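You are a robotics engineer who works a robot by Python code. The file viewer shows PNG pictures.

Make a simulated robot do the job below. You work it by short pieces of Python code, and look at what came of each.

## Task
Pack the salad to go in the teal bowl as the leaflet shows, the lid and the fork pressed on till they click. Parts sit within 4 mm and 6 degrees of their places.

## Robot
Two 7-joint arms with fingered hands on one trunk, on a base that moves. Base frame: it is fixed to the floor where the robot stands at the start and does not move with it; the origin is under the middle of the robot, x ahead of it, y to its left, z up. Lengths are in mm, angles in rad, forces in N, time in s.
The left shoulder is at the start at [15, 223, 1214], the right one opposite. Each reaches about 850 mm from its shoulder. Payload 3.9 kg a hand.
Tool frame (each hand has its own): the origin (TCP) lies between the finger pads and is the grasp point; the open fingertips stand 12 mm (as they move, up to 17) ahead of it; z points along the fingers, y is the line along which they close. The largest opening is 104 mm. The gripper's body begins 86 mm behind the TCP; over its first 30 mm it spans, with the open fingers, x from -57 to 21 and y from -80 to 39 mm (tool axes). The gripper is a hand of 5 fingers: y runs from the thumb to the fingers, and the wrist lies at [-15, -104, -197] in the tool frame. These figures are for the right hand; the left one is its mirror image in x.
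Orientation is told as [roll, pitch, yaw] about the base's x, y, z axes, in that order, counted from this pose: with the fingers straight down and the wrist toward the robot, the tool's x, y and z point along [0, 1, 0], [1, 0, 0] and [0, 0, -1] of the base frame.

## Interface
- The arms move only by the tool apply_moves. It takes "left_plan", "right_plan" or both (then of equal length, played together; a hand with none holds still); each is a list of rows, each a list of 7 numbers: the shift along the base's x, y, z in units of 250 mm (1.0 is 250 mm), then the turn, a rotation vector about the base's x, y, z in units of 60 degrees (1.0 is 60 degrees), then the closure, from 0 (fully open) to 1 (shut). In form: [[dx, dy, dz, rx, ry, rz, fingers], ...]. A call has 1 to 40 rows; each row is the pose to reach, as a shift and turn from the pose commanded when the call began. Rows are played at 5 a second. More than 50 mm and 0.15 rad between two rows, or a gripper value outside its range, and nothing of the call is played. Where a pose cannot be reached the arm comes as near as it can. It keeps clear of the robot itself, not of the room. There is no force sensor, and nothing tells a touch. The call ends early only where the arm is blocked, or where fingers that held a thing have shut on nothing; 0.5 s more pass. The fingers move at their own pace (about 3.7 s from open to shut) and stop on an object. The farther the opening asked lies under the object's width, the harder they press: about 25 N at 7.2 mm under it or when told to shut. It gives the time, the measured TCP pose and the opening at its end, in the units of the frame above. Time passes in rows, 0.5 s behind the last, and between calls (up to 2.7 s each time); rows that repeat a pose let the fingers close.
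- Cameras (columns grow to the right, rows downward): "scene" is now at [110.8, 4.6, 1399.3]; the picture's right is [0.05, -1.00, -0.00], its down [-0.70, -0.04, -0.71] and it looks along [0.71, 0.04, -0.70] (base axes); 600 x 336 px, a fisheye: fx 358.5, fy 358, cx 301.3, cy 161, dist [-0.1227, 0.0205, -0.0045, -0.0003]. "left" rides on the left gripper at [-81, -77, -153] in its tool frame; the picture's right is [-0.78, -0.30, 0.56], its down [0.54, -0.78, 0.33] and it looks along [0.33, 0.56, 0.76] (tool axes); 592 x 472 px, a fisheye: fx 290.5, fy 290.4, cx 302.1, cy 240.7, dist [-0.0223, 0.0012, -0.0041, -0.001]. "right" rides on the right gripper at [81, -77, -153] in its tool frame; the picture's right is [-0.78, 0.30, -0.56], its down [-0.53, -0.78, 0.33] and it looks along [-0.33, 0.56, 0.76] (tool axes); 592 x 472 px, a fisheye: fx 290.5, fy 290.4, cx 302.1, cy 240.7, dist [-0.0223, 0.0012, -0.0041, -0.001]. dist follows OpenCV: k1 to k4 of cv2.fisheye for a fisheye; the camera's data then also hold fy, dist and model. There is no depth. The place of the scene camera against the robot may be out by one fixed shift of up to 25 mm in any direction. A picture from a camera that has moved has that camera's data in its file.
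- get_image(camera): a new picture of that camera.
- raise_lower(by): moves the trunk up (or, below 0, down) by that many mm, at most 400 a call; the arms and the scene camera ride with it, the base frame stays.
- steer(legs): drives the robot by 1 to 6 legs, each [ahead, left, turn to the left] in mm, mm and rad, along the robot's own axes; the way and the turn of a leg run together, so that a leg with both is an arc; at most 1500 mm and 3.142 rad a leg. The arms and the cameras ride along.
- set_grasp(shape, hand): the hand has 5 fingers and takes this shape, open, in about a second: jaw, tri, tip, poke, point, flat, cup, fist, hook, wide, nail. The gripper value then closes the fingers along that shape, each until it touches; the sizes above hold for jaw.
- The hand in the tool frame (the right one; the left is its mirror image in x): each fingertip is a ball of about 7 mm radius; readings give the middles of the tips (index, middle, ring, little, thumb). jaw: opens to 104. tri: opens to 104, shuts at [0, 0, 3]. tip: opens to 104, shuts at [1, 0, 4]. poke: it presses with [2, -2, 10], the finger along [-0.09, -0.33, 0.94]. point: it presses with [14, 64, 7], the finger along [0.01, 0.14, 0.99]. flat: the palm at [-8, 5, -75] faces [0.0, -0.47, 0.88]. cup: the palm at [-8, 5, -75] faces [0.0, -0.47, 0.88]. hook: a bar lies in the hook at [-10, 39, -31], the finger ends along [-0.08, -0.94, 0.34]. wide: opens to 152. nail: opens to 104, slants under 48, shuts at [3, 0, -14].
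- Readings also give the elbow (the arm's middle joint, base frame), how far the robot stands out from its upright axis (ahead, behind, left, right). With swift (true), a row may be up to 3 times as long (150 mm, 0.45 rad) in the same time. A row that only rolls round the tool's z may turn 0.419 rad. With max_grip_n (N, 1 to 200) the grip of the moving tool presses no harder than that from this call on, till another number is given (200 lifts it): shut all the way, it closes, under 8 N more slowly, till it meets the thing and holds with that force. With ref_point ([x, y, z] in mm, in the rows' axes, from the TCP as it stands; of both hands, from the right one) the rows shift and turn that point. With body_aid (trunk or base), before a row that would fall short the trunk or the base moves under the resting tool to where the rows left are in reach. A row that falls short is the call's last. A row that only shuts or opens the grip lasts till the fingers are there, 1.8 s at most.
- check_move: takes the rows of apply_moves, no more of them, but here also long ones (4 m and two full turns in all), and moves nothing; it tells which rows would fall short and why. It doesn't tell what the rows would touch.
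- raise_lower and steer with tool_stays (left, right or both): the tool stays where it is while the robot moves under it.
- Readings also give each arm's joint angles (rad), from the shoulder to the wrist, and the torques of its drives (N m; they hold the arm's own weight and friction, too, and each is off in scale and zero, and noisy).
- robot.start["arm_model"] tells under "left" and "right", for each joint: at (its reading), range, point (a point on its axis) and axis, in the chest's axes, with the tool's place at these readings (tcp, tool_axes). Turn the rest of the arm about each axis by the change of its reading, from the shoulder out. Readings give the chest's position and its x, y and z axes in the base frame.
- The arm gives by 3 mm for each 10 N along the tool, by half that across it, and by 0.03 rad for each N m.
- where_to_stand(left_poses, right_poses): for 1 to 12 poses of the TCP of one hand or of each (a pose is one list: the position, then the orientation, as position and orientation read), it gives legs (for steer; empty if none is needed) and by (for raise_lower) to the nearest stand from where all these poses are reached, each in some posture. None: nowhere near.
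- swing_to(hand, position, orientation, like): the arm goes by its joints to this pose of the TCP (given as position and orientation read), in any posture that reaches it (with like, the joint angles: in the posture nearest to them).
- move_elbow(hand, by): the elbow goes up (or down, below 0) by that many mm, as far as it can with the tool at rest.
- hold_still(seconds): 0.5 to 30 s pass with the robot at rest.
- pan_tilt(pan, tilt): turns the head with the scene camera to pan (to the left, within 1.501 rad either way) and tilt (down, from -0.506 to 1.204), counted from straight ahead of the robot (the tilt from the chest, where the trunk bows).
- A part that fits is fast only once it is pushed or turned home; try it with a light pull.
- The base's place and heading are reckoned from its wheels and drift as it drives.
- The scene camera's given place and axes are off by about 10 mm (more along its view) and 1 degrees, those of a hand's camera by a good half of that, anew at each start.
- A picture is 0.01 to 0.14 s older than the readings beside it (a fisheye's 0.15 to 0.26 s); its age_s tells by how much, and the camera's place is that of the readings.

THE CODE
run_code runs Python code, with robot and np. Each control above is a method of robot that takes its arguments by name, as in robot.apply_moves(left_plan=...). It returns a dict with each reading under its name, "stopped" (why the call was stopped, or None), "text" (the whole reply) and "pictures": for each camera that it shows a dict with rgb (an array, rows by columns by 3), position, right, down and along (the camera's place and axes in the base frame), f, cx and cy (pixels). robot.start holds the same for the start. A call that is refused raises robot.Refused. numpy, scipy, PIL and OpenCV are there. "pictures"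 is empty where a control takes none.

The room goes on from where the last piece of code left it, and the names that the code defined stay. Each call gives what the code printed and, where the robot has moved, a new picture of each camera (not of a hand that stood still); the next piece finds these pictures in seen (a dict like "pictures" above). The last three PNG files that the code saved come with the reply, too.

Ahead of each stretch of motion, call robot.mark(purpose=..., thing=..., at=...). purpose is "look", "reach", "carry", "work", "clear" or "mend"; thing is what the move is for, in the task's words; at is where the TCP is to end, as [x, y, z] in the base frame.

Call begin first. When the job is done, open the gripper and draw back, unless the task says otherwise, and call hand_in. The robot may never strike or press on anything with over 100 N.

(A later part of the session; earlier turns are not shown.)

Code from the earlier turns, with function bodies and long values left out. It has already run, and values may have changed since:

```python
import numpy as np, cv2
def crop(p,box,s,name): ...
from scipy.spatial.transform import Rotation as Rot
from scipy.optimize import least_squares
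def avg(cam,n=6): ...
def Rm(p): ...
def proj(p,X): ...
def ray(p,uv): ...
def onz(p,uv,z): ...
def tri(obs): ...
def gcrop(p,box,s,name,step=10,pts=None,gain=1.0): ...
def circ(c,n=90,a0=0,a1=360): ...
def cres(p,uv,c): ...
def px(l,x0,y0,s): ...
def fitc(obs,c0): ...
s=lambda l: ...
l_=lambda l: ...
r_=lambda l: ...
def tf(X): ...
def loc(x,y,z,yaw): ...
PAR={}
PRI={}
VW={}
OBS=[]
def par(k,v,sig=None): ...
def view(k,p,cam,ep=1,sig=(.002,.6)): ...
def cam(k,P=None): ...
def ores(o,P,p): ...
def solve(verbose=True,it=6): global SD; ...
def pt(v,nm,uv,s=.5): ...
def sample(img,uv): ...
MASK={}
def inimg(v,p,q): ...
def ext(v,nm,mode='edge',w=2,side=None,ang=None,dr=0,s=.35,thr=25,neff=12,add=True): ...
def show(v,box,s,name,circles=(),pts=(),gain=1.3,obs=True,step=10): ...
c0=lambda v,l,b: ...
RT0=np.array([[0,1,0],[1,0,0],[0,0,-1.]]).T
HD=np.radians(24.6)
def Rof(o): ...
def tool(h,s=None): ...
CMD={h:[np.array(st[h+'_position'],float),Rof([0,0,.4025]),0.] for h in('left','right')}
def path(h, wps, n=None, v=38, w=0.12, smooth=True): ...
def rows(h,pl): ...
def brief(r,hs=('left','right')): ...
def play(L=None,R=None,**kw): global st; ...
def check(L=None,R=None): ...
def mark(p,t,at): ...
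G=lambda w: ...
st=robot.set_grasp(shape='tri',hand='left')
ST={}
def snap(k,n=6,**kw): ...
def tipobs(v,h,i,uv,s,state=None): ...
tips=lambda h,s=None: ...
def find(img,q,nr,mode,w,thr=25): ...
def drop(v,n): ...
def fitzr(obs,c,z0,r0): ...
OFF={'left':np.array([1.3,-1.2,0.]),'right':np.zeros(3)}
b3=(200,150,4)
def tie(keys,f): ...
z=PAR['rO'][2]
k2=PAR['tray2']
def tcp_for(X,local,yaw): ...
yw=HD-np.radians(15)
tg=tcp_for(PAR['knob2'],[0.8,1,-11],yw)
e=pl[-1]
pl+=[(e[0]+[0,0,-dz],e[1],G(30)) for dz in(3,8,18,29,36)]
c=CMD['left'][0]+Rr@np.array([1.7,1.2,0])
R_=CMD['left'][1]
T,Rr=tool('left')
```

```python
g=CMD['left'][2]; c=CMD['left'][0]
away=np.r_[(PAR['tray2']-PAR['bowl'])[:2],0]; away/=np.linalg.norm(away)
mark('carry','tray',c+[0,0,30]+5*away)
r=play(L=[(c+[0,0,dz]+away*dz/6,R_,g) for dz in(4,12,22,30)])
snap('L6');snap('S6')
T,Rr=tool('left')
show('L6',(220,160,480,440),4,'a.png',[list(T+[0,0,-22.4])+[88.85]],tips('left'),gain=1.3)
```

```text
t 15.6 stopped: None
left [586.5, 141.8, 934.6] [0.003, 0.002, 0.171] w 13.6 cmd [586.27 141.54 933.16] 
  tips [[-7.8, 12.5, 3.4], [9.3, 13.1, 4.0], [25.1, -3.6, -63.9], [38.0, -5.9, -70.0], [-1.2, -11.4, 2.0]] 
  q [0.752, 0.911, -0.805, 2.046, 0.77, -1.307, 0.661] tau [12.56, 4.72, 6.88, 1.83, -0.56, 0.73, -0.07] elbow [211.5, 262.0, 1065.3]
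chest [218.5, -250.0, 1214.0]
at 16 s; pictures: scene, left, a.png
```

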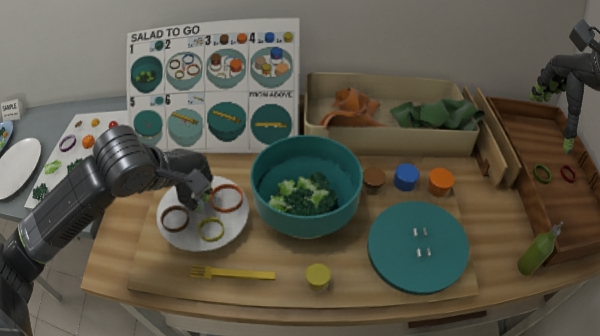

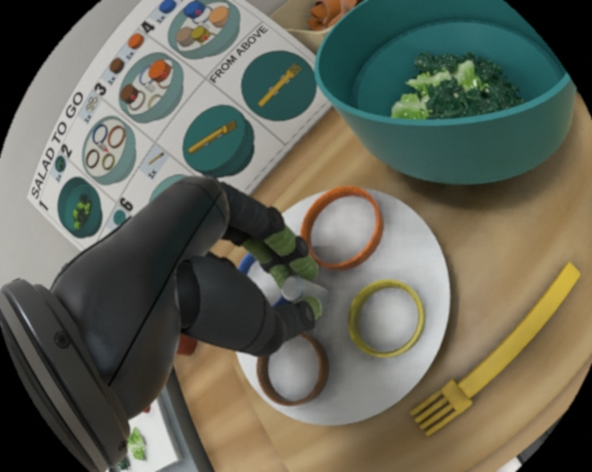

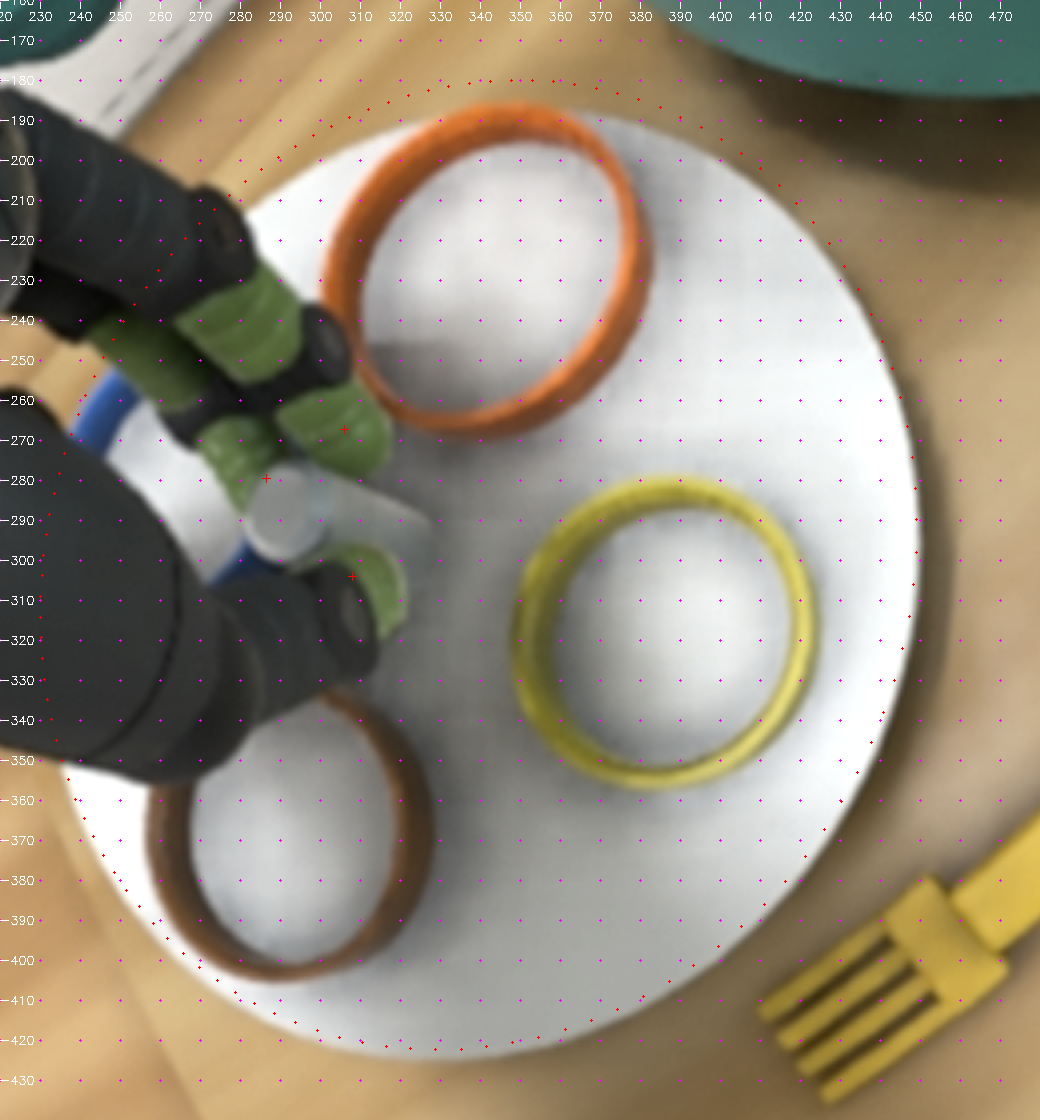

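```python
def tcirc(x,r,a,dz=0):
    return Rot.from_rotvec([x[3],x[4],0]).apply(np.c_[r*np.cos(a),r*np.sin(a),np.full(len(a),dz)])+x[:3]
def fit_t(views,x0,r,mode='edge',extra=None,ws=(8,4,2.5,2.5),far=True,thr=25,sig=(10,10,10,.2,.2),fmax=0.0):
    x=np.array(x0,float); a=np.linspace(0,2*np.pi,150,endpoint=False)
    for w in ws:
        D=[]
        for v in views:
            p=cam(v); X=tcirc(x,r,a); q=proj(p,X); tt=proj(p,tcirc(x,r,a+.01))-q; nr=np.c_[tt[:,1],-tt[:,0]]; nr/=np.linalg.norm(nr,axis=1)[:,None]
            nr*=np.sign(np.sum(nr*(proj(p,tcirc(x,r+1,a))-q),1))[:,None]
            ok=inimg(v,p,q); vd=p['position']-X
            if far: ok&=np.sum((X-x[:3])/r*vd,1)/np.linalg.norm(vd,axis=1)<fmax
            uv,g,_=find(p['rgb'],q[ok],nr[ok],mode,w if v[0]!='S' else min(w,4),thr); D.append((p,a[ok][g],uv[g],nr[ok][g]))
        def f(y): return np.concatenate([np.sum((proj(p,tcirc(y,r,aa))-uv)*nr,1)/.4 for p,aa,uv,nr in D]+[(y-x0)/np.array(sig)]+([extra(y)] if extra else []))
        s=least_squares(f,x,loss='cauchy',f_scale=max(1,w/2),x_scale=[1,1,1,.01,.01]); x=s.x
    print('fit',x[:3],'tilt deg',np.degrees(x[3:]),'med px',np.median(np.abs(s.fun))*.4,[len(d[1]) for d in D]); return x
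def anchor(v,w=3,lid=True):
    ext(v,'bowl','teal',side='far',w=w)
    if v[0]=='S': ext(v,'bowl','bright',side='near',dr=-2,thr=8,s=.5,w=3)
    else: ext(v,'bowl','fall',side='near',w=w+1)
    if lid: ext(v,'lid','teal',side='far',w=w)
mL=[[(0,280),(190,170),(225,179),(283,207),(320,262),(325,320),(300,338),(265,360),(180,335),(100,472),(0,472)]]
for v in('L4','L5','L6'): MASK[v]=mL; anchor(v,lid=False)
MASK['L4']=[[(0,280),(190,170),(225,175),(283,200),(318,258),(330,330),(300,358),(265,375),(180,335),(100,472),(0,472)]]
ext('L4','tray2',side='far',w=3)
MASK['S6']=[[(0,250),(100,120),(205,145),(215,200),(190,212),(170,185),(0,336)]]; anchor('S6')
solve(['cS','cL','bowl','tray2','vL4','vL5','vL6'])
p6=cam('L6')
ktop=lambda y:Rot.from_rotvec([y[3],y[4],0]).apply([0,0,33.1])+y[:3]
x6=fit_t(['L6','S6'],list(T+[0,0,-22.4])+[0,0],PAR['tray'][3],extra=lambda y:(proj(p6,ktop(y))[0]-[290.7,288.2])/.5)
print('local',(x6[:3]-T)@Rr)
def onplane(p,uv,X0,nn):
    d=ray(p,uv); return p['position']+d*(((X0-p['position'])@nn)/(d@nn))[:,None]
nn=Rot.from_rotvec([x6[3],x6[4],0]).apply([0,0,1])
for q in((341.8,228),(386.2,318.2),(292.3,368)):
    X=onplane(p6,q,x6[:3]+3.5*nn,nn)[0]-x6[:3]; print(np.hypot(*X[:2]),np.degrees(np.arctan2(X[1],X[0])))
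E=onz(cam('S2'),[(127,289),(478,295)],873); print('board edge dir',np.degrees(np.arctan2(*(E[0]-E[1])[1::-1])),np.degrees(np.arctan2(*(PAR['fneck']-PAR['fend'])[1::-1])))
```

```text
cS [ -8.95   4.17   7.29  -9.7   -3.1  -20.71] +- [1.59 2.81 2.57 1.96 1.17 2.48]
cL [-7.55 -5.19 -2.94  1.25  2.44  3.61] +- [2.04 1.77 2.62 0.66 0.8  2.31]
bowl [692.69 -17.87 982.28  93.96] +- [1.19 1.33 1.82 0.2 ]
tray2 [587.74 138.71 880.56  88.96] +- [1.07 1.3  1.88 0.23]
vL4 [ 0.09 -0.58  0.04 -0.1   0.22 -0.73] +- [1.29 1.56 1.39 0.38 0.33 0.34]
vL5 [-0.26  1.32  0.08  0.48 -0.01  0.38] +- [1.54 1.68 1.75 0.39 0.34 0.46]
vL6 [ 0.91 -2.49  0.15 -0.74  0.28 -0.91] +- [1.53 1.69 1.74 0.4  0.31 0.42]
fit [583.96 143.39 910.43] tilt deg [1.31 1.86] med px 0.09760960630302964 [77, 57]
local [ 1.92 -2.18 24.18]
52.8417051942054 -33.95756035389274
52.499128982376924 -122.6708183801703
52.73168938559701 147.7267977976059
board edge dir 114.37684338509182 114.56600430670173
at 16 s; pictures: none, as the robot has not moved
```

```python
locT=(x6[:3]-T)@Rr
dR=Rot.from_rotvec([0,0,np.radians(-32.5)])*Rot.from_rotvec([x6[3],x6[4],0]).inv()
Rn=dR*CMD['left'][1]; Rmeas=(dR*Rof(st['left_orientation'])).as_matrix()@RT0
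OFF['left']=np.array([1.5,-0.8,-0.3])
tg=np.r_[PAR['bowl'][:2],994]-Rmeas@locT
mark('carry','tray',tg)
c=CMD['left'][0]
pl=path('left',[(np.r_[c[:2]+4*away[:2],1035],CMD['left'][1],g),(np.r_[(tg+OFF['left'])[:2],1040],Rn,g),(tg+OFF['left'],Rn,g,15)],v=30)
print(np.array([[np.hypot(*(p[0]-PAR['bowl'][:3])[:2])-183,p[0][2]-30-982] for p in pl]).T)
r=play(L=pl)
snap('L7');snap('S7')
T,Rr=tool('left')
show('L7',(200,150,500,460),4,'a.png',[list(T+Rr@locT)+[88.85],'bowl'],tips('left'),gain=1.3)
show('S7',(230,90,390,250),6,'b.png',[list(T+Rr@locT)+[88.85],'bowl'],tips('left'),gain=1.3)
```

```text
[[   9.1     9.97   11.06    7.25   -6.5   -30.18  -58.01  -85.84 -113.67 -141.5  -166.06 -181.61 -179.44 -179.44]
 [ -67.71  -45.46  -17.64    5.58   19.48   24.08   24.77   25.47   26.17   26.87   25.85   20.15   11.54    5.97]]
t 19.2 stopped: None
left [693.4, -19.6, 1018.0] [-0.026, -0.025, -0.402] w 13.9 cmd [ 695.11  -20.48 1017.97] 
  tips [[-8.6, 12.6, 2.7], [9.5, 12.5, 2.9], [25.0, -4.1, -65.3], [36.7, -5.9, -70.0], [-1.2, -11.4, 2.0]] 
  q [1.093, 0.433, -0.895, 1.744, 1.019, -1.393, 0.236] tau [17.64, 0.12, 7.37, 2.21, -0.06, 0.91, 0.02] elbow [369.9, 192.2, 1081.1]
chest [220.5, -249.6, 1214.8]
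at 19 s; pictures: scene, left, a.png, b.png
```

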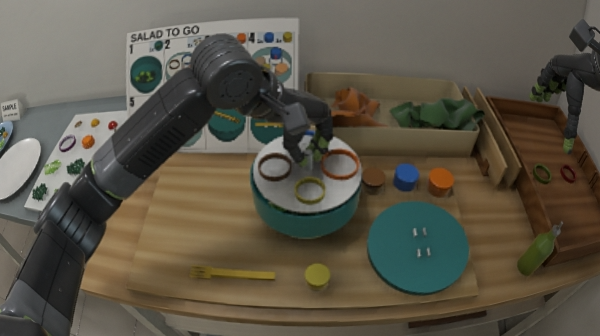

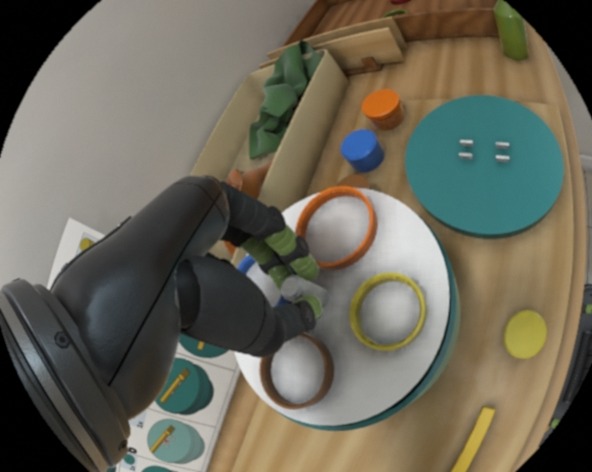

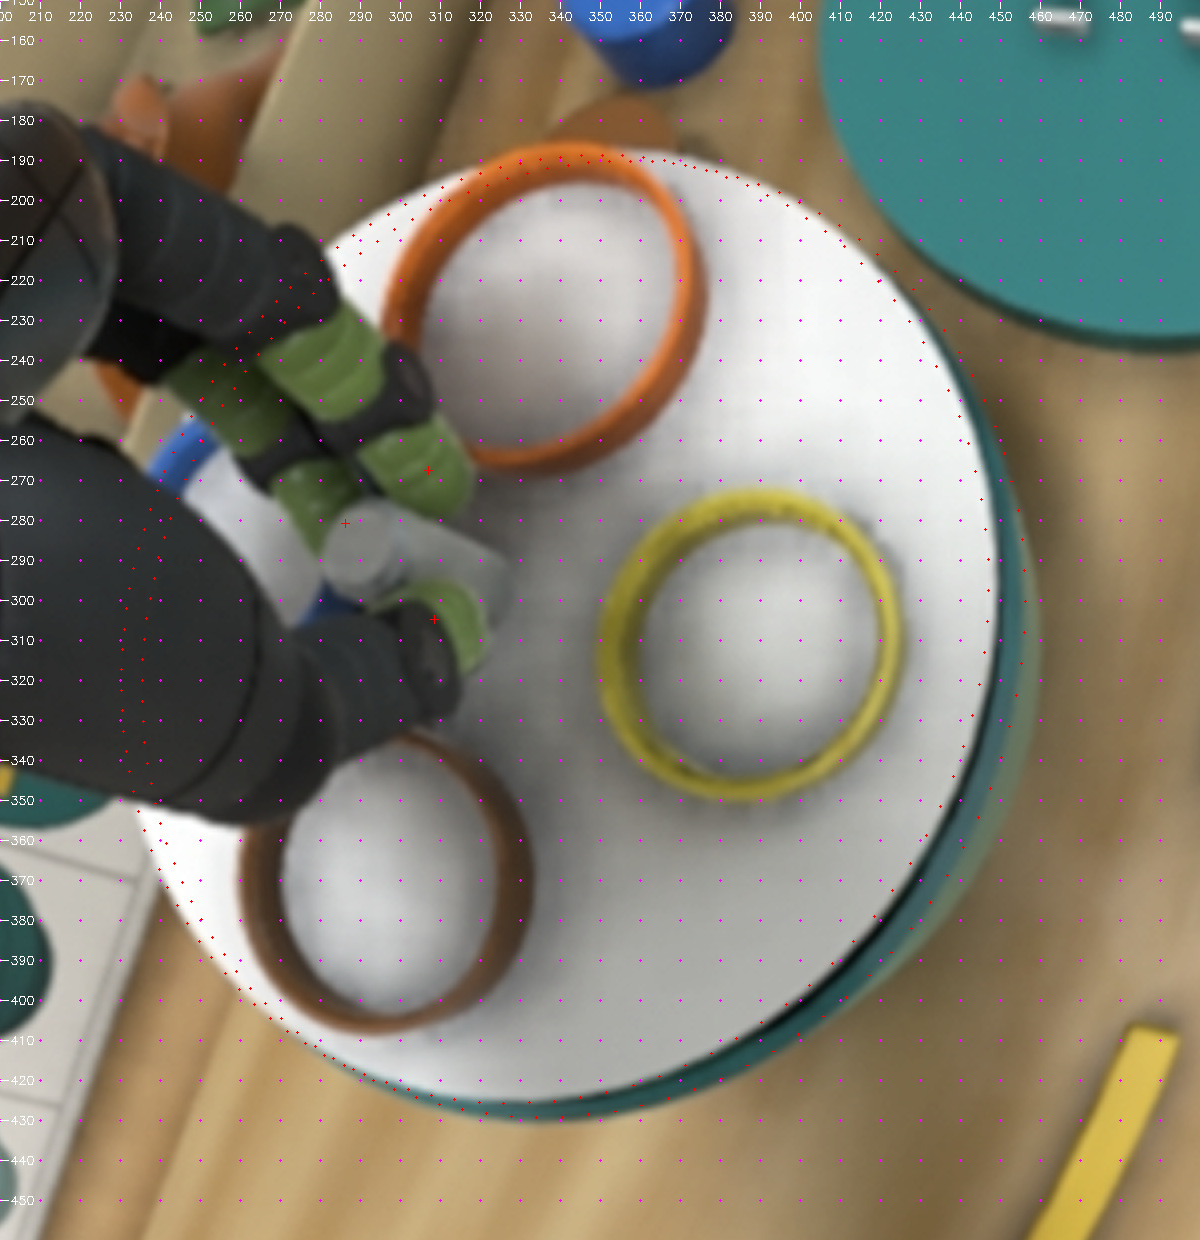

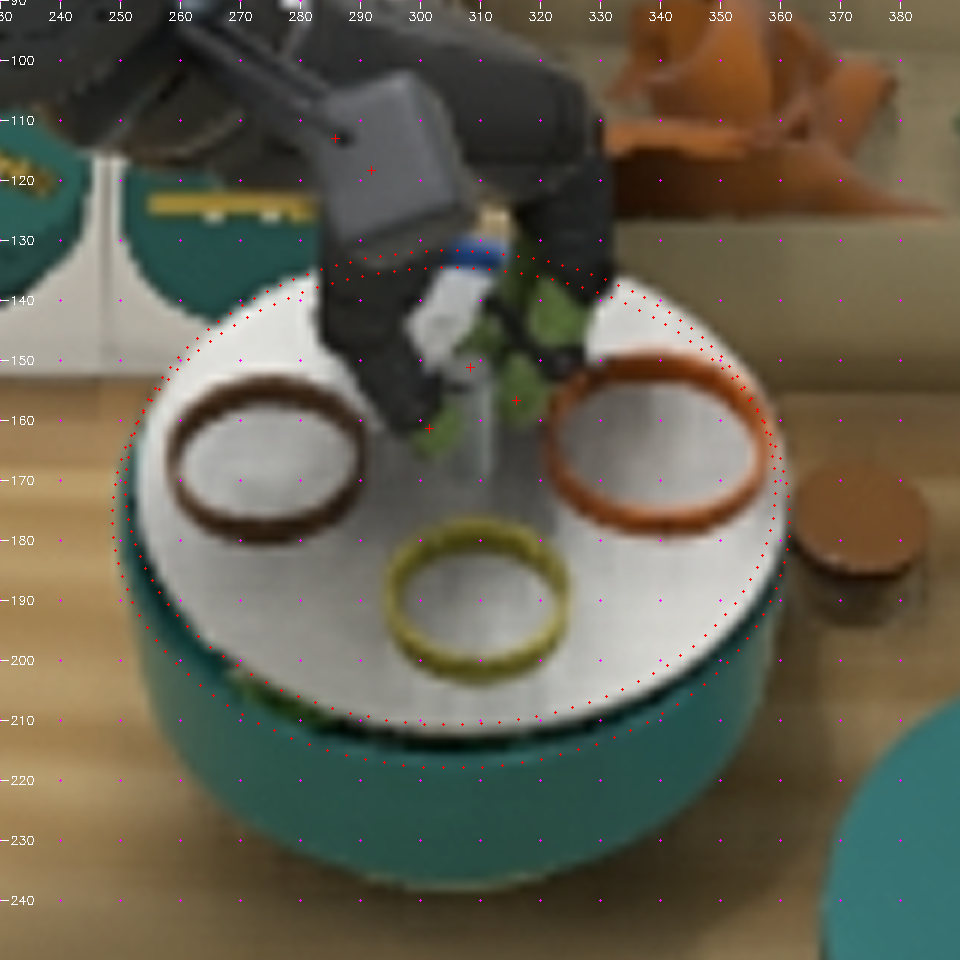

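```python
MASK['L7']=mL; MASK['S7']=[[(0,336),(0,200),(200,30),(335,95),(334,137),(322,165),(295,168),(281,140),(210,110),(60,336)]]
def blob(v,nm,rad=6,s=.5,thr=.5):
    p=cam(v); q=proj(p,PAR[nm][:3])[0]; im=p['rgb'][...,0].astype(float); yy,xx=np.mgrid[:im.shape[0],:im.shape[1]]
    for i in range(4):
        m=np.hypot(xx-q[0],yy-q[1])<rad; lo=np.median(im[m]); hi=im[m].max(); w=np.clip(im-(lo+thr*(hi-lo)),0,None)*m; q=np.array([(w*xx).sum(),(w*yy).sum()])/w.sum()
    drop(v,nm); pt(v,nm,q,s); return q
for i,q in((0,(519,396)),(4,(435,430))): tipobs('S7','left',i,px(q,230,90,6),.8)
pt('L7','fend',px((1155,1030),200,150,4),.7)
for rep in range(2):
    for v in('L7','S7'):
        ext(v,'lid','teal',side='far',w=3)
        for k in('yel','blu','ora'): ext(v,k,neff=6,w=3)
    solve(False)
for k in('c1','c2','c3','c4'): print(blob('L7',k,8,.7))
ext('L7','bowl','teal',side='far',ang=[(90,170)],w=2.5,neff=4); ext('S7','bowl','teal',side='far',ang=[(100,150)],w=2.5,neff=3)
solve(['cS','cL','cR','bowl','lid','yel','blu','ora','brn','c1','c2','c3','c4','vL7','vS7'])
p7=cam('L7')
x7=fit_t(['L7','S7'],list(T+Rr@locT)+[0,0],PAR['tray'][3],extra=lambda y:(proj(p7,ktop(y))[0]-px((360,548),200,150,4))/.5,ws=(3,2.5,2.5))
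print('offset',x7[:3]-PAR['bowl'][:3],'local',(x7[:3]-T)@Rr)
nn=Rot.from_rotvec([x7[3],x7[4],0]).apply([0,0,1])
for q in px([(545,308),(751,644),(386,880)],200,150,4):
    X=onplane(p7,q,x7[:3]+3.5*nn,nn)[0]-x7[:3]; print(np.hypot(*X[:2]),np.degrees(np.arctan2(X[1],X[0])))
c=PAR['bowl']
show('L2',(370,0,592,230),5,'a.png',['bowl',[c[0],c[1],c[2],90.3],[c[0],c[1],935,90.3],[c[0],c[1],935,84]],gain=1.8,obs=False,step=0)
```

```text
[464.82 154.2 ]
[466.18 141.14]
[501.76 156.9 ]
[502.89 143.56]
cS [ -9.07   4.3    7.06 -10.39  -3.05 -19.14] +- [1.51 2.32 2.08 1.36 0.98 1.52]
cL [-7.64 -5.19 -3.31  1.22  2.49  5.14] +- [1.63 1.58 2.04 0.56 0.57 1.37]
cR [-3.88  3.12  1.68  0.2   0.6   3.5 ] +- [2.47 2.37 2.49 1.38 1.23 1.69]
bowl [693.3  -17.04 981.23  93.91] +- [0.91 0.75 1.24 0.19]
lid [ 699.13 -242.61  889.32   98.92] +- [1.36 0.89 1.45 0.26]
yel [562.36 -98.97 909.71  19.79] +- [0.97 0.7  1.37 0.09]
blu [ 841.11 -173.05  907.68   25.41] +- [1.38 1.02 1.41 0.12]
ora [ 857.72 -246.14  909.1    27.98] +- [1.56 1.11 1.45 0.14]
brn [ 801.26 -112.28  908.58   24.01] +- [1.24 0.94 1.44 0.16]
c1 [ 715.31 -224.69  895.88] +- [1.43 0.97 1.63]
c2 [ 723.12 -241.97  896.05] +- [1.47 1.   1.64]
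c3 [ 675.47 -242.94  895.61] +- [1.41 0.95 1.62]
c4 [ 682.9  -260.39  895.74] +- [1.46 0.98 1.63]
vL7 [ 0.28  0.4  -0.4   0.25 -0.15  0.15] +- [1.33 1.46 1.35 0.46 0.51 0.42]
vS7 [ 0.1  -0.71 -0.22 -0.17  0.06 -0.06] +- [1.16 1.11 1.38 0.53 0.54 0.49]
fit [693.19 -19.32 993.35] tilt deg [ 0.42 -0.78] med px 0.14915881847953955 [82, 54]
offset [-0.1  -2.28 12.12] local [ 0.82 -0.92 24.62]
53.028978775288664 -62.062559311222145
52.34540102237077 -150.47679695663314
52.65928659012258 119.85240010985633
at 19 s; pictures: a.png
```

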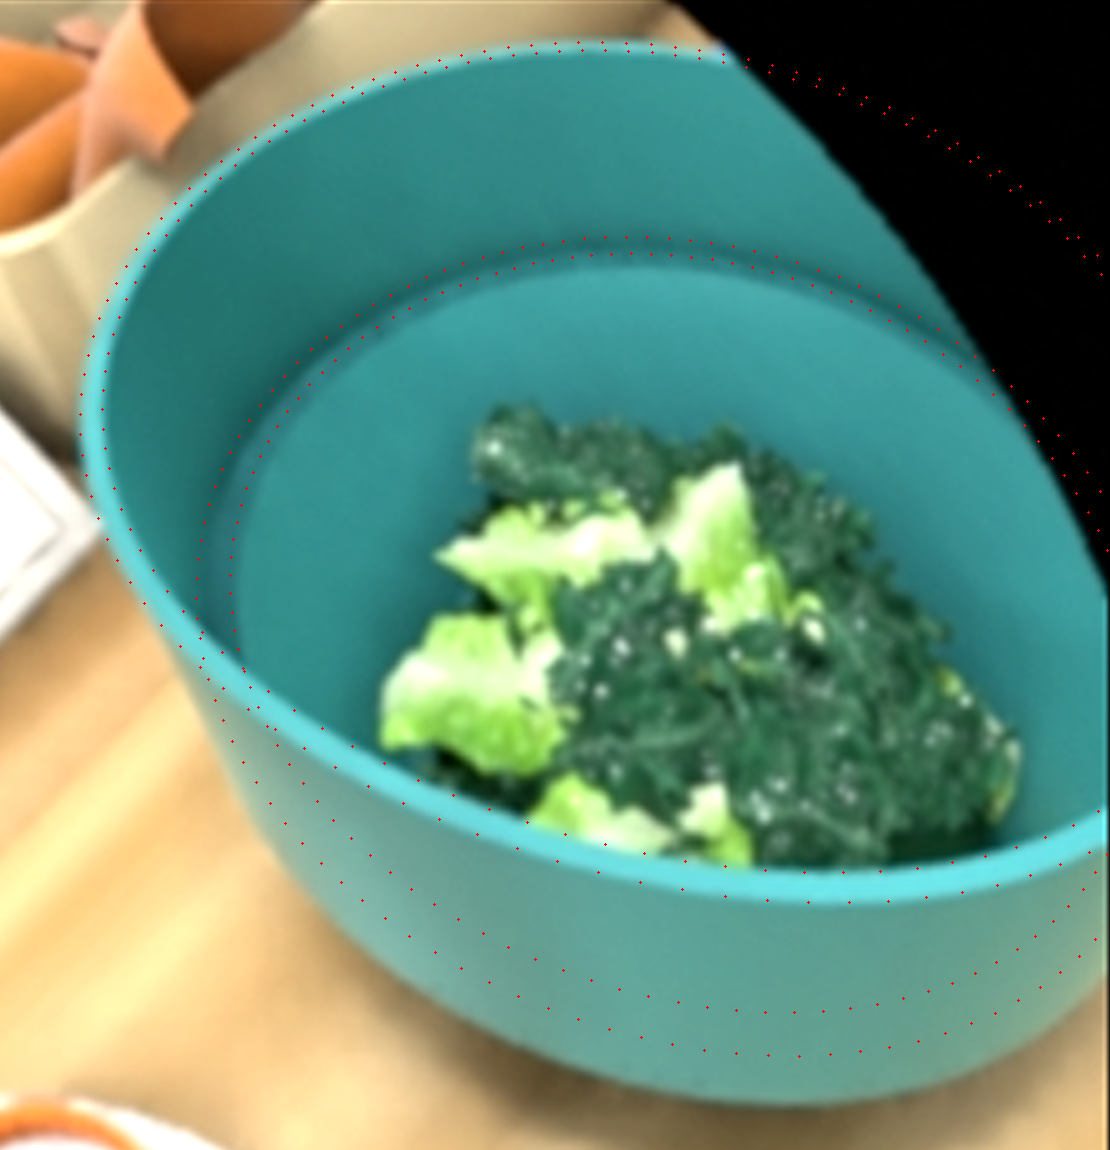

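```python
locT=(x7[:3]-T)@Rr
dR=Rot.from_rotvec([0,0,np.radians(-4.7)])*Rot.from_rotvec([x7[3],x7[4],0]).inv()
Rn=dR*CMD['left'][1]; Rmeas=dR.as_matrix()@Rr
d=(np.r_[PAR['bowl'][:2],x7[2]]-Rmeas@locT)-T; c=CMD['left'][0]+d; print(d)
mark('carry','tray',T+d+[0,0,-58])
r=play(L=[(c+[0,0,-dz],Rn,g) for dz in(1,4,9,15,21,26)])
snap('L8');snap('S8')
T,Rr=tool('left'); MASK['L8']=mL
show('L8',(200,150,500,460),3,'a.png',[list(T+Rr@locT)+[88.85],'bowl'],tips('left'),gain=1.3)
```

```text
[ 0.43  2.42 -0.  ]
t 21.1 stopped: None
left [692.7, -16.8, 991.6] [-0.039, -0.018, -0.481] w 13.7 cmd [695.54 -18.07 991.97] 
  tips [[-8.6, 12.6, 2.7], [9.5, 12.5, 2.9], [25.0, -4.1, -65.3], [36.7, -5.9, -70.0], [-1.9, -10.9, 1.4]] 
  q [1.056, 0.45, -0.913, 1.7, 1.075, -1.326, 0.117] tau [17.88, 0.49, 6.2, 1.95, 0.05, 1.07, 0.05] elbow [364.4, 192.0, 1070.0]
chest [220.4, -249.6, 1215.1]
at 21 s; pictures: scene, left, a.png
```

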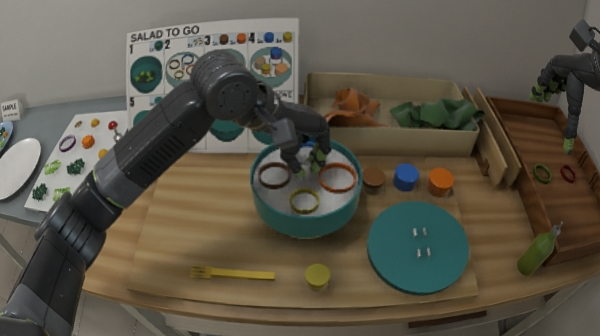

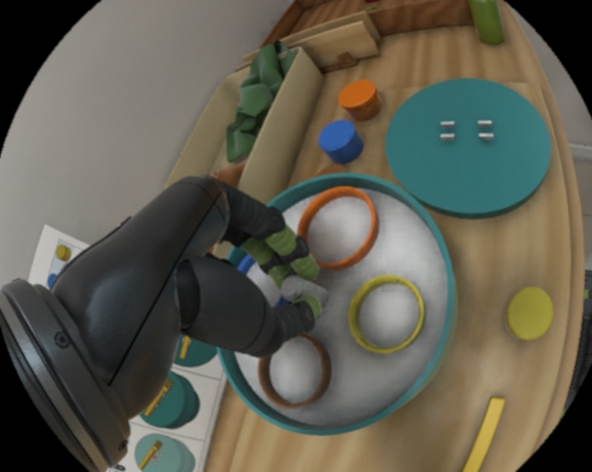

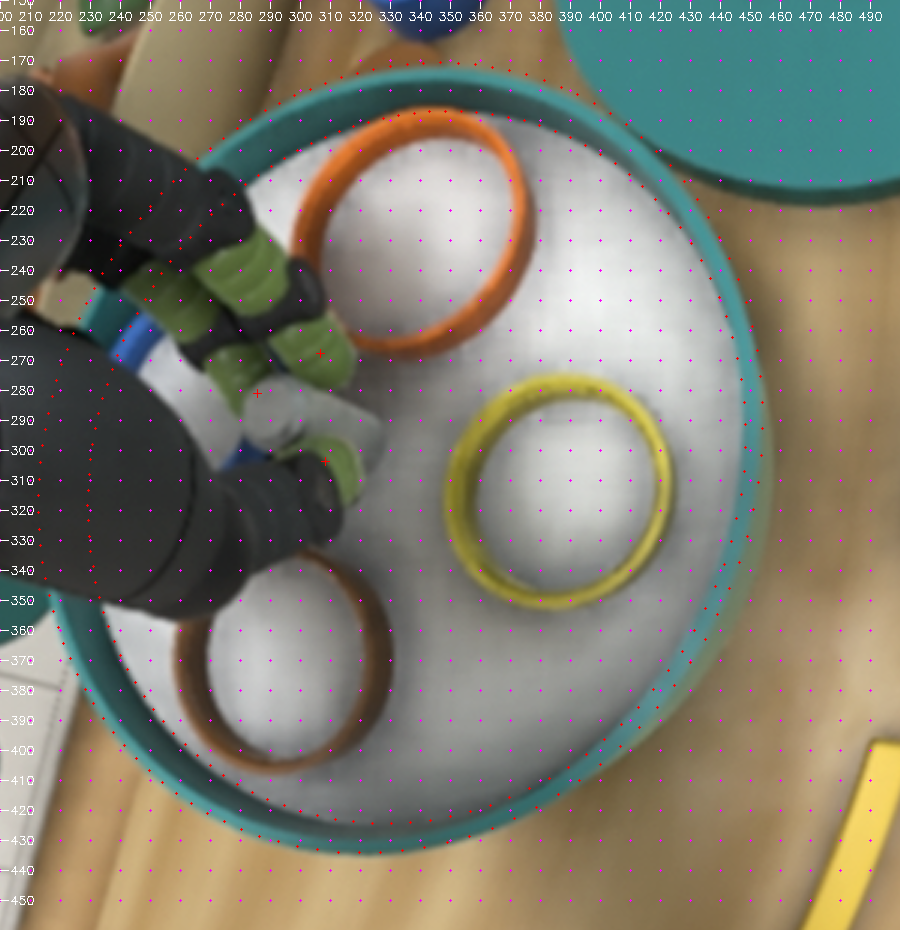

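```python
anchor('L8',4); 
for k in('yel','blu','ora'): ext('L8',k,neff=6,w=3)
solve(['vL8','bowl'])
p8=cam('L8'); Xs=onz(p8,px([(414,234),(561,491),(283,659)],200,150,3),T[2]-24.6+3.5); cc=(Xs[0]+Xs[2])/2; ang=np.degrees(np.arctan2(*(Xs[0]-Xs[2])[1::-1])); print(cc-PAR['bowl'][:3],ang)
Rn=Rot.from_rotvec([0,0,np.radians(np.clip(-65.5-ang,-3,3))])*CMD['left'][1]
c=CMD['left'][0]+np.r_[np.clip(PAR['bowl'][:2]-cc[:2],-1,1),0]
r=play(L=[(c+[0,0,-dz],Rn,g) for dz in(4,12,21,27,31,33)])
snap('L9');snap('S9')
T,Rr=tool('left'); MASK['L9']=mL
show('L9',(200,130,500,460),3,'a.png',[list(T+Rr@locT)+[88.85],'bowl'],tips('left'),gain=1.3)
```

```text
vL8 [ 0.11 -0.46  0.31  0.06 -0.57 -0.35] +- [1.18 1.31 1.15 0.41 0.43 0.33]
bowl [693.87 -16.55 980.57  93.85] +- [0.79 0.64 1.13 0.19]
[ -2.12  -0.5  -10.07] -67.51339464532566
t 22.6 stopped: None
left [694.1, -17.5, 959.3] [-0.042, -0.016, -0.444] w 13.7 cmd [696.54 -17.57 958.97] 
  tips [[-8.6, 12.6, 2.7], [9.5, 12.5, 2.9], [25.0, -4.1, -65.3], [36.7, -5.9, -70.0], [-1.9, -10.9, 1.4]] 
  q [1.0, 0.45, -0.935, 1.688, 1.012, -1.271, 0.133] tau [16.4, 0.54, 6.8, 2.12, -0.14, 0.77, -0.05] elbow [351.5, 190.6, 1057.9]
chest [220.3, -249.6, 1215.0]
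at 23 s; pictures: scene, left, a.png
```

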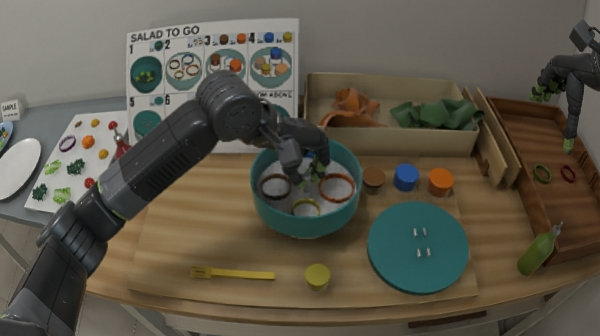

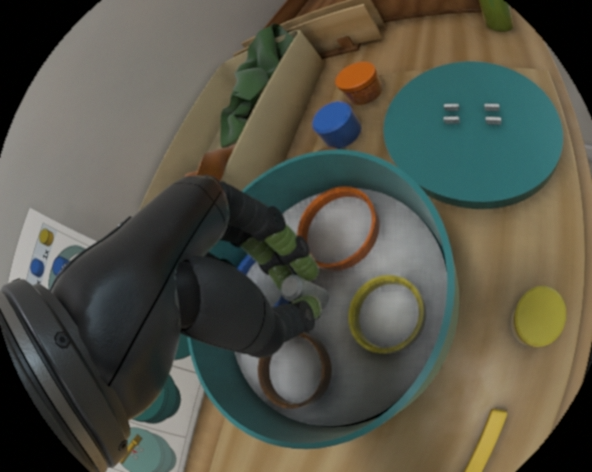

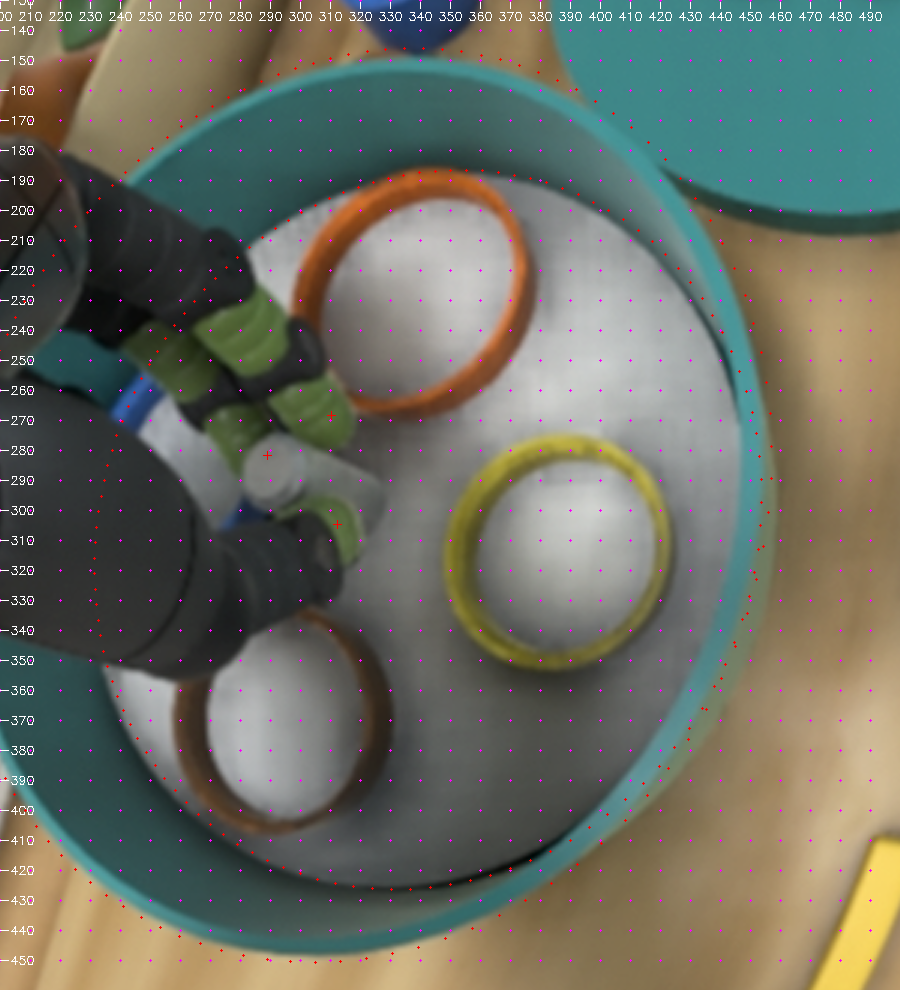

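```python
for v in VW:
    if v in ST and v[0]=='L':
        T_,R_2=tool('left',ST[v]); print(v,(VW[v]['p']['position']-T_)@R_2,(ST[v]['pictures']['left']['position']-T_)@R_2,(Rm(VW[v]['p'])@R_2)[2]*100, PAR['v'+v][3:]@Rm(VW[v]['p']))
anchor('L9',6); 
for k in('yel','blu','ora'): ext('L9',k,neff=6,w=3)
solve(False); anchor('L9',3); solve(['vL9','bowl','cL','tray','lid'])
c=PAR['bowl']
print('ledge inner',fitzr([c0('L2',[(238,560),(330,380),(640,267),(900,330)],(370,0,5)),c0('L1',[(590,690),(890,365),(1148,640),(850,983)],(305,180,4.5))],c,935,83))
print('tray top',fitzr([c0('L9',[(280,225),(520,176),(650,245),(720,350),(400,888),(150,752)],(200,130,3))],c,935,88))
```

```text
Traceback (most recent call last):
  File "code25", line 4, in <module>
    T_,R_2=tool('left',ST[v]); print(v,(VW[v]['p']['position']-T_)@R_2,(ST[v]['pictures']['left']['position']-T_)@R_2,(Rm(VW[v]['p'])@R_2)[2]*100, PAR['v'+v][3:]@Rm(VW[v]['p']))
                                                                        ~~~~~~~~~~~~~~~~~^^^^^^^^
KeyError: 'left'
at 23 s; pictures: none, as the robot has not moved
```

```python
for v in VW:
    if v in ST and v[0]=='L':
        T_,R_2=tool('left',ST[v]); print(v,(VW[v]['p']['position']-T_)@R_2,(Rm(VW[v]['p'])@R_2)[2]*100, PAR['v'+v][3:]@Rm(VW[v]['p']))
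anchor('L9',6); 
for k in('yel','blu','ora'): ext('L9',k,neff=6,w=3)
solve(False); anchor('L9',3); solve(['vL9','bowl','cL','tray','lid'])
c=PAR['bowl']
print('ledge inner',fitzr([c0('L2',[(238,560),(330,380),(640,267),(900,330)],(370,0,5)),c0('L1',[(590,690),(890,365),(1148,640),(850,983)],(305,180,4.5))],c,935,83))
print('tray top',fitzr([c0('L9',[(280,225),(520,176),(650,245),(720,350),(400,888),(150,752)],(200,130,3))],c,935,88))
```

```text
L2 [ -81.58  -76.48 -153.09] [33.49 55.59 76.08] [ 0.69 -0.1  -0.77]
L3 [ -82.73  -76.27 -153.2 ] [33.28 55.66 76.11] [-0.39  0.4   0.07]
L4 [ -81.45  -76.05 -151.69] [33.51 55.52 76.12] [-0.58 -0.06  0.53]
L5 [ -80.45  -76.33 -154.67] [33.39 55.51 76.18] [ 0.06 -0.14 -0.57]
L6 [ -81.05  -76.59 -151.79] [33.45 55.37 76.26] [-0.62  0.41  0.99]
L7 [ -81.96  -76.99 -153.19] [33.49 55.59 76.08] [ 0.    0.02 -0.16]
L8 [ -81.65  -76.97 -153.74] [33.16 55.45 76.33] [-0.01 -0.5   0.44]
L9 [ -79.62  -76.01 -153.43] [33.27 55.71 76.08] [0. 0. 0.]
vL9 [-0.8   0.67 -0.18 -0.33 -1.05 -2.29] +- [1.09 1.22 1.06 0.36 0.36 0.29]
bowl [694.54 -16.37 980.    93.88] +- [0.74 0.6  1.09 0.19]
cL [-9.68 -6.14 -4.58  1.36  1.8   6.32] +- [1.4  1.41 1.77 0.51 0.51 1.07]
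tray [608.68 179.33 878.38  88.97] +- [0.61 0.7  1.22 0.21]
lid [ 700.84 -241.91  888.03   98.93] +- [1.11 0.75 1.3  0.25]
ledge inner (array([930.5 ,  84.29]), array([ 0.46,  0.28,  0.42, -1.29,  0.75, -0.48, -0.03, -0.88]))
tray top (array([934.73,  89.65]), array([-0.19, -1.74, -1.4 ,  0.41,  0.78,  2.54]))
at 23 s; pictures: none, as the robot has not moved
```

```python
for k in PAR:
    if k[0]=='v': PRI[k]=(np.zeros(6),np.array([.002]*3+[1.]*3))
_view=view
def view(k,p,cam,ep=1,sig=(.002,1.)): _view(k,p,cam,ep,sig)
c=CMD['left'][0]; Rn=CMD['left'][1]
mark('carry','tray',c+[0,0,-3])
r=play(L=[(c+[0,0,-3],Rn,g),(c+[0,0,-3.2],Rn,g),(c+[0,0,-3.2],Rn,G(30))])
snap('L10'); MASK['L10']=MASK['L4']
mark('reach','brown cup',PAR['brn'][:3])
st=robot.set_grasp(shape='tri',hand='right'); brief(st,['right'])
n=np.array([np.cos(HD),np.sin(HD)]); t=np.array([-n[1],n[0]]); N3=np.r_[n,0]; T3=np.r_[t,0]
print('cups',tf(np.array([PAR[k][:3] for k in('brn','blu','ora','yel','bowl','lid')])))
print('box foot',tf(onz(cam('R1'),px([(455,160),(1010,522)],0,85,4.5),868)),tf(onz(cam('S1'),px([(1000,137),(1495,142)],145,125,4.6),868)))
T_,R_2=tool('left',ST['L7'])
for a,b_ in(((301,244),(324,149.5)),((276,216),(329,135))):
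    X,e=tri([(cam('L7'),a),(cam('S7'),b_)]); print((X-T_)@R_2,e)
print('green bottle top',tri([(cam('R1'),(263,410)),(cam('S1'),(556,229))]))
```

```text
t 24.4 stopped: None
left [695.2, -15.7, 957.0] [-0.042, -0.016, -0.444] w 29.8 cmd [696.54 -17.57 955.77] 
  tips [[-8.2, 21.9, 4.9], [7.7, 22.2, 3.8], [25.1, -6.5, -56.3], [36.1, -8.4, -63.6], [0.2, -21.9, 2.4]] 
  q [0.995, 0.45, -0.937, 1.682, 1.009, -1.265, 0.131] tau [16.49, 0.72, 5.76, 2.77, -0.07, 0.76, 0.09] elbow [354.7, 187.5, 1054.1]
chest [220.3, -249.7, 1215.0]
t 25.3 stopped: None
right [776.4, -376.4, 1174.2] [0.002, 0.002, 0.402] w 102.1 cmd [ 776.8 -377.2 1175. ] 
  tips [[9.8, 58.0, 3.5], [-8.1, 59.6, 3.7], [-25.6, -6.6, -53.7], [-36.6, -9.2, -56.6], [0.5, -58.4, 1.6]] 
  q [1.274, 1.122, -0.611, 1.986, -1.887, 1.759, -2.494] tau [11.07, 2.74, 4.9, -0.66, -0.48, -0.67, -0.08] elbow [591.9, -648.7, 1182.2]
chest [220.2, -249.6, 1215.0]
cups [[ 683.45 -435.39  907.35]
 [ 694.5  -507.22  906.47]
 [ 679.32 -580.57  907.96]
 [ 471.48 -324.33  908.67]
 [ 624.69 -304.01  980.  ]
 [ 536.53 -511.7   888.03]]
box foot [[ 783.88 -313.54  868.  ]
 [ 783.85 -616.76  868.  ]] [[ 781.82 -428.48  868.  ]
 [ 784.21 -702.19  868.  ]]
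[-19.13  17.93 -16.44] [array([-0.2, -0.4]), array([-0.1,  0.1])]
[-21.89  25.41 -41.93] [array([-2. , -1.4]), array([-0.2,  0.8])]
green bottle top (array([ 744.34, -493.43,  993.61]), [array([-0.8, -1. ]), array([0.7, 0.2])])
at 25 s; pictures: scene, left
```

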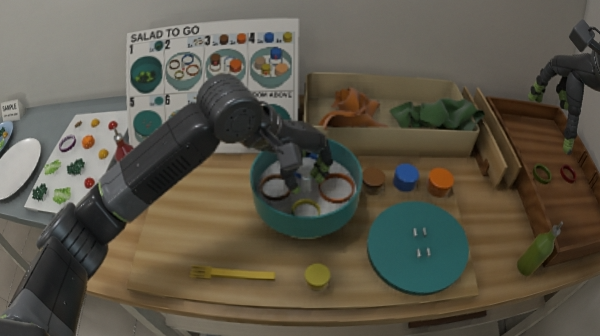

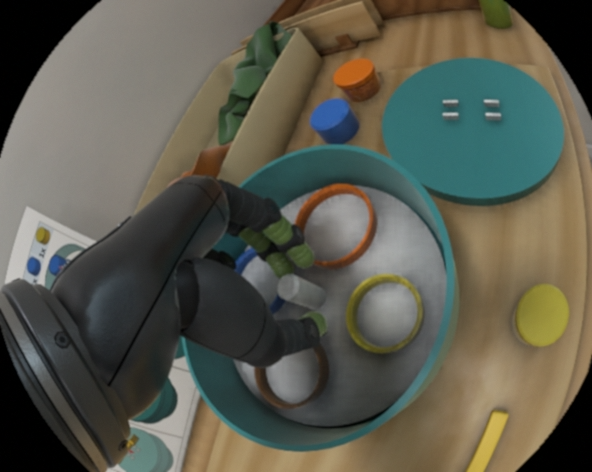

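```python
def both(wl,wr,dl=0,dr=0,**kw):
    L=path('left',wl,**kw); R=path('right',wr,**kw)
    L=[tuple(CMD['left'])]*dl+L; R=[tuple(CMD['right'])]*dr+R
    m=max(len(L),len(R)); return L+[L[-1]]*(m-len(L)),R+[R[-1]]*(m-len(R))
c=CMD['left'][0]
tb=np.r_[PAR['brn'][:2],945]
L,R=both([(np.r_[c[:2],1040],CMD['left'][1],G(30),25),([560,215,1025],-0.444,G(58))],[(np.r_[tb[:2]-18*t,1020],HD,G(70)),(tb,HD,G(70),25)],v=34)
print(len(L)); check(L,R)
print(np.array([p[0] for p in L]).T)
bc=PAR['bowl'][:3]
def pose(X,z,deg): return (np.r_[X[:2],z],Rof([0,0,HD+np.radians(deg)]),.5)
check(R=[pose(tb,900,0),pose(tb,1030,0),pose(bc+52*T3,1030,0),pose(bc+52*T3,960,0),pose(PAR['ora'],900,0),pose(bc-52*T3,960,0),pose(PAR['blu'],900,0),pose(bc+52*N3,1030,50),pose(bc+52*N3,1030,60),pose(bc+52*N3,1030,70),pose(bc+52*N3,960,70),pose(bc+52*N3,960,80),pose(bc+52*N3,960,90)])
```

```text
14
every row is in reach
left fingertips at the last pose, as now bent (base frame): [[574.0, 198.0, 1021.0], [581.0, 214.0, 1022.0], [563.0, 241.0, 1080.0], [567.0, 253.0, 1087.0], [538.0, 225.0, 1022.0]]
right fingertips at the last pose, as now bent (base frame): [[850.0, -77.0, 943.0], [859.0, -93.0, 942.0], [805.0, -135.0, 999.0], [809.0, -147.0, 1003.0], [748.0, -134.0, 944.0]]
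[[ 696.54  696.54  696.51  692.29  681.85  665.75  648.69  631.64  614.58  597.52  580.47  566.82  560.    560.  ]
 [ -17.57  -17.57  -17.52  -10.33    7.45   34.87   63.92   92.98  122.03  151.08  180.14  203.38  215.    215.  ]
 [ 965.69  985.54 1010.31 1028.51 1036.99 1036.62 1034.74 1032.87 1031.   1029.12 1027.25 1025.75 1025.   1025.  ]]
right hand would fall short: row 3, 4, 9, 10, 11, 12, 13 (row 3: the arm would meet the other arm; short by 34.0 mm and 0.0 rad; another posture of the arm reaches the last pose; with body_aid the robot looks for a place from which the rows are in reach)
right fingertips at the last pose, as now bent (base frame): [[708.0, 56.0, 958.0], [724.0, 64.0, 957.0], [766.0, 11.0, 1014.0], [778.0, 14.0, 1018.0], [765.0, -47.0, 959.0]]
at 25 s; pictures: scene
```

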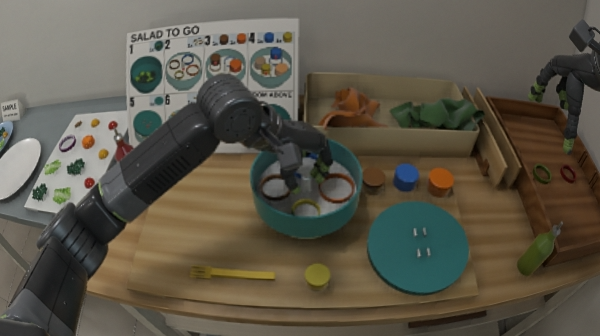

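```python
mark('reach','brown cup',tb)
r=play(L,R)
snap('L11');snap('S11');snap('R11')
show('R11',(130,130,430,430),4,'a.png',['bowl','brn','blu','ora','lid'],tips('right'),gain=1.3)
show('S11',(240,90,480,260),6,'b.png',['bowl','brn','blu','ora','lid'],tips('right'),gain=1.4)
```

```text
t 29.2 stopped: None
left [560.3, 214.3, 1025.3] [-0.004, 0.004, -0.447] w 57.8 cmd [ 560.  215. 1025.] 
  tips [[-9.2, 36.2, 4.1], [7.8, 35.9, 3.7], [25.8, -7.9, -55.1], [36.7, -8.1, -61.8], [1.1, -36.6, 3.4]] 
  q [0.895, 1.058, -0.611, 1.784, 1.511, -1.34, -0.314] tau [13.36, 5.97, 6.8, 0.89, 0.13, 0.77, 0.08] elbow [192.4, 284.8, 1114.9]
right [802.7, -109.4, 945.2] [0.0, 0.005, 0.428] w 71.3 cmd [ 802.66 -111.37  945.  ] 
  tips [[7.6, 41.2, 5.2], [-9.1, 42.6, 4.0], [-25.2, -7.0, -54.8], [-35.5, -8.0, -62.0], [0.1, -43.2, 3.3]] 
  q [1.096, 0.471, -1.084, 1.616, -2.524, 1.429, -2.211] tau [17.04, 0.86, 5.66, 2.89, -0.52, -0.53, -0.08] elbow [643.7, -455.3, 1080.8]
chest [219.4, -247.7, 1212.4]
at 29 s; pictures: scene, right, left, a.png, b.png
```

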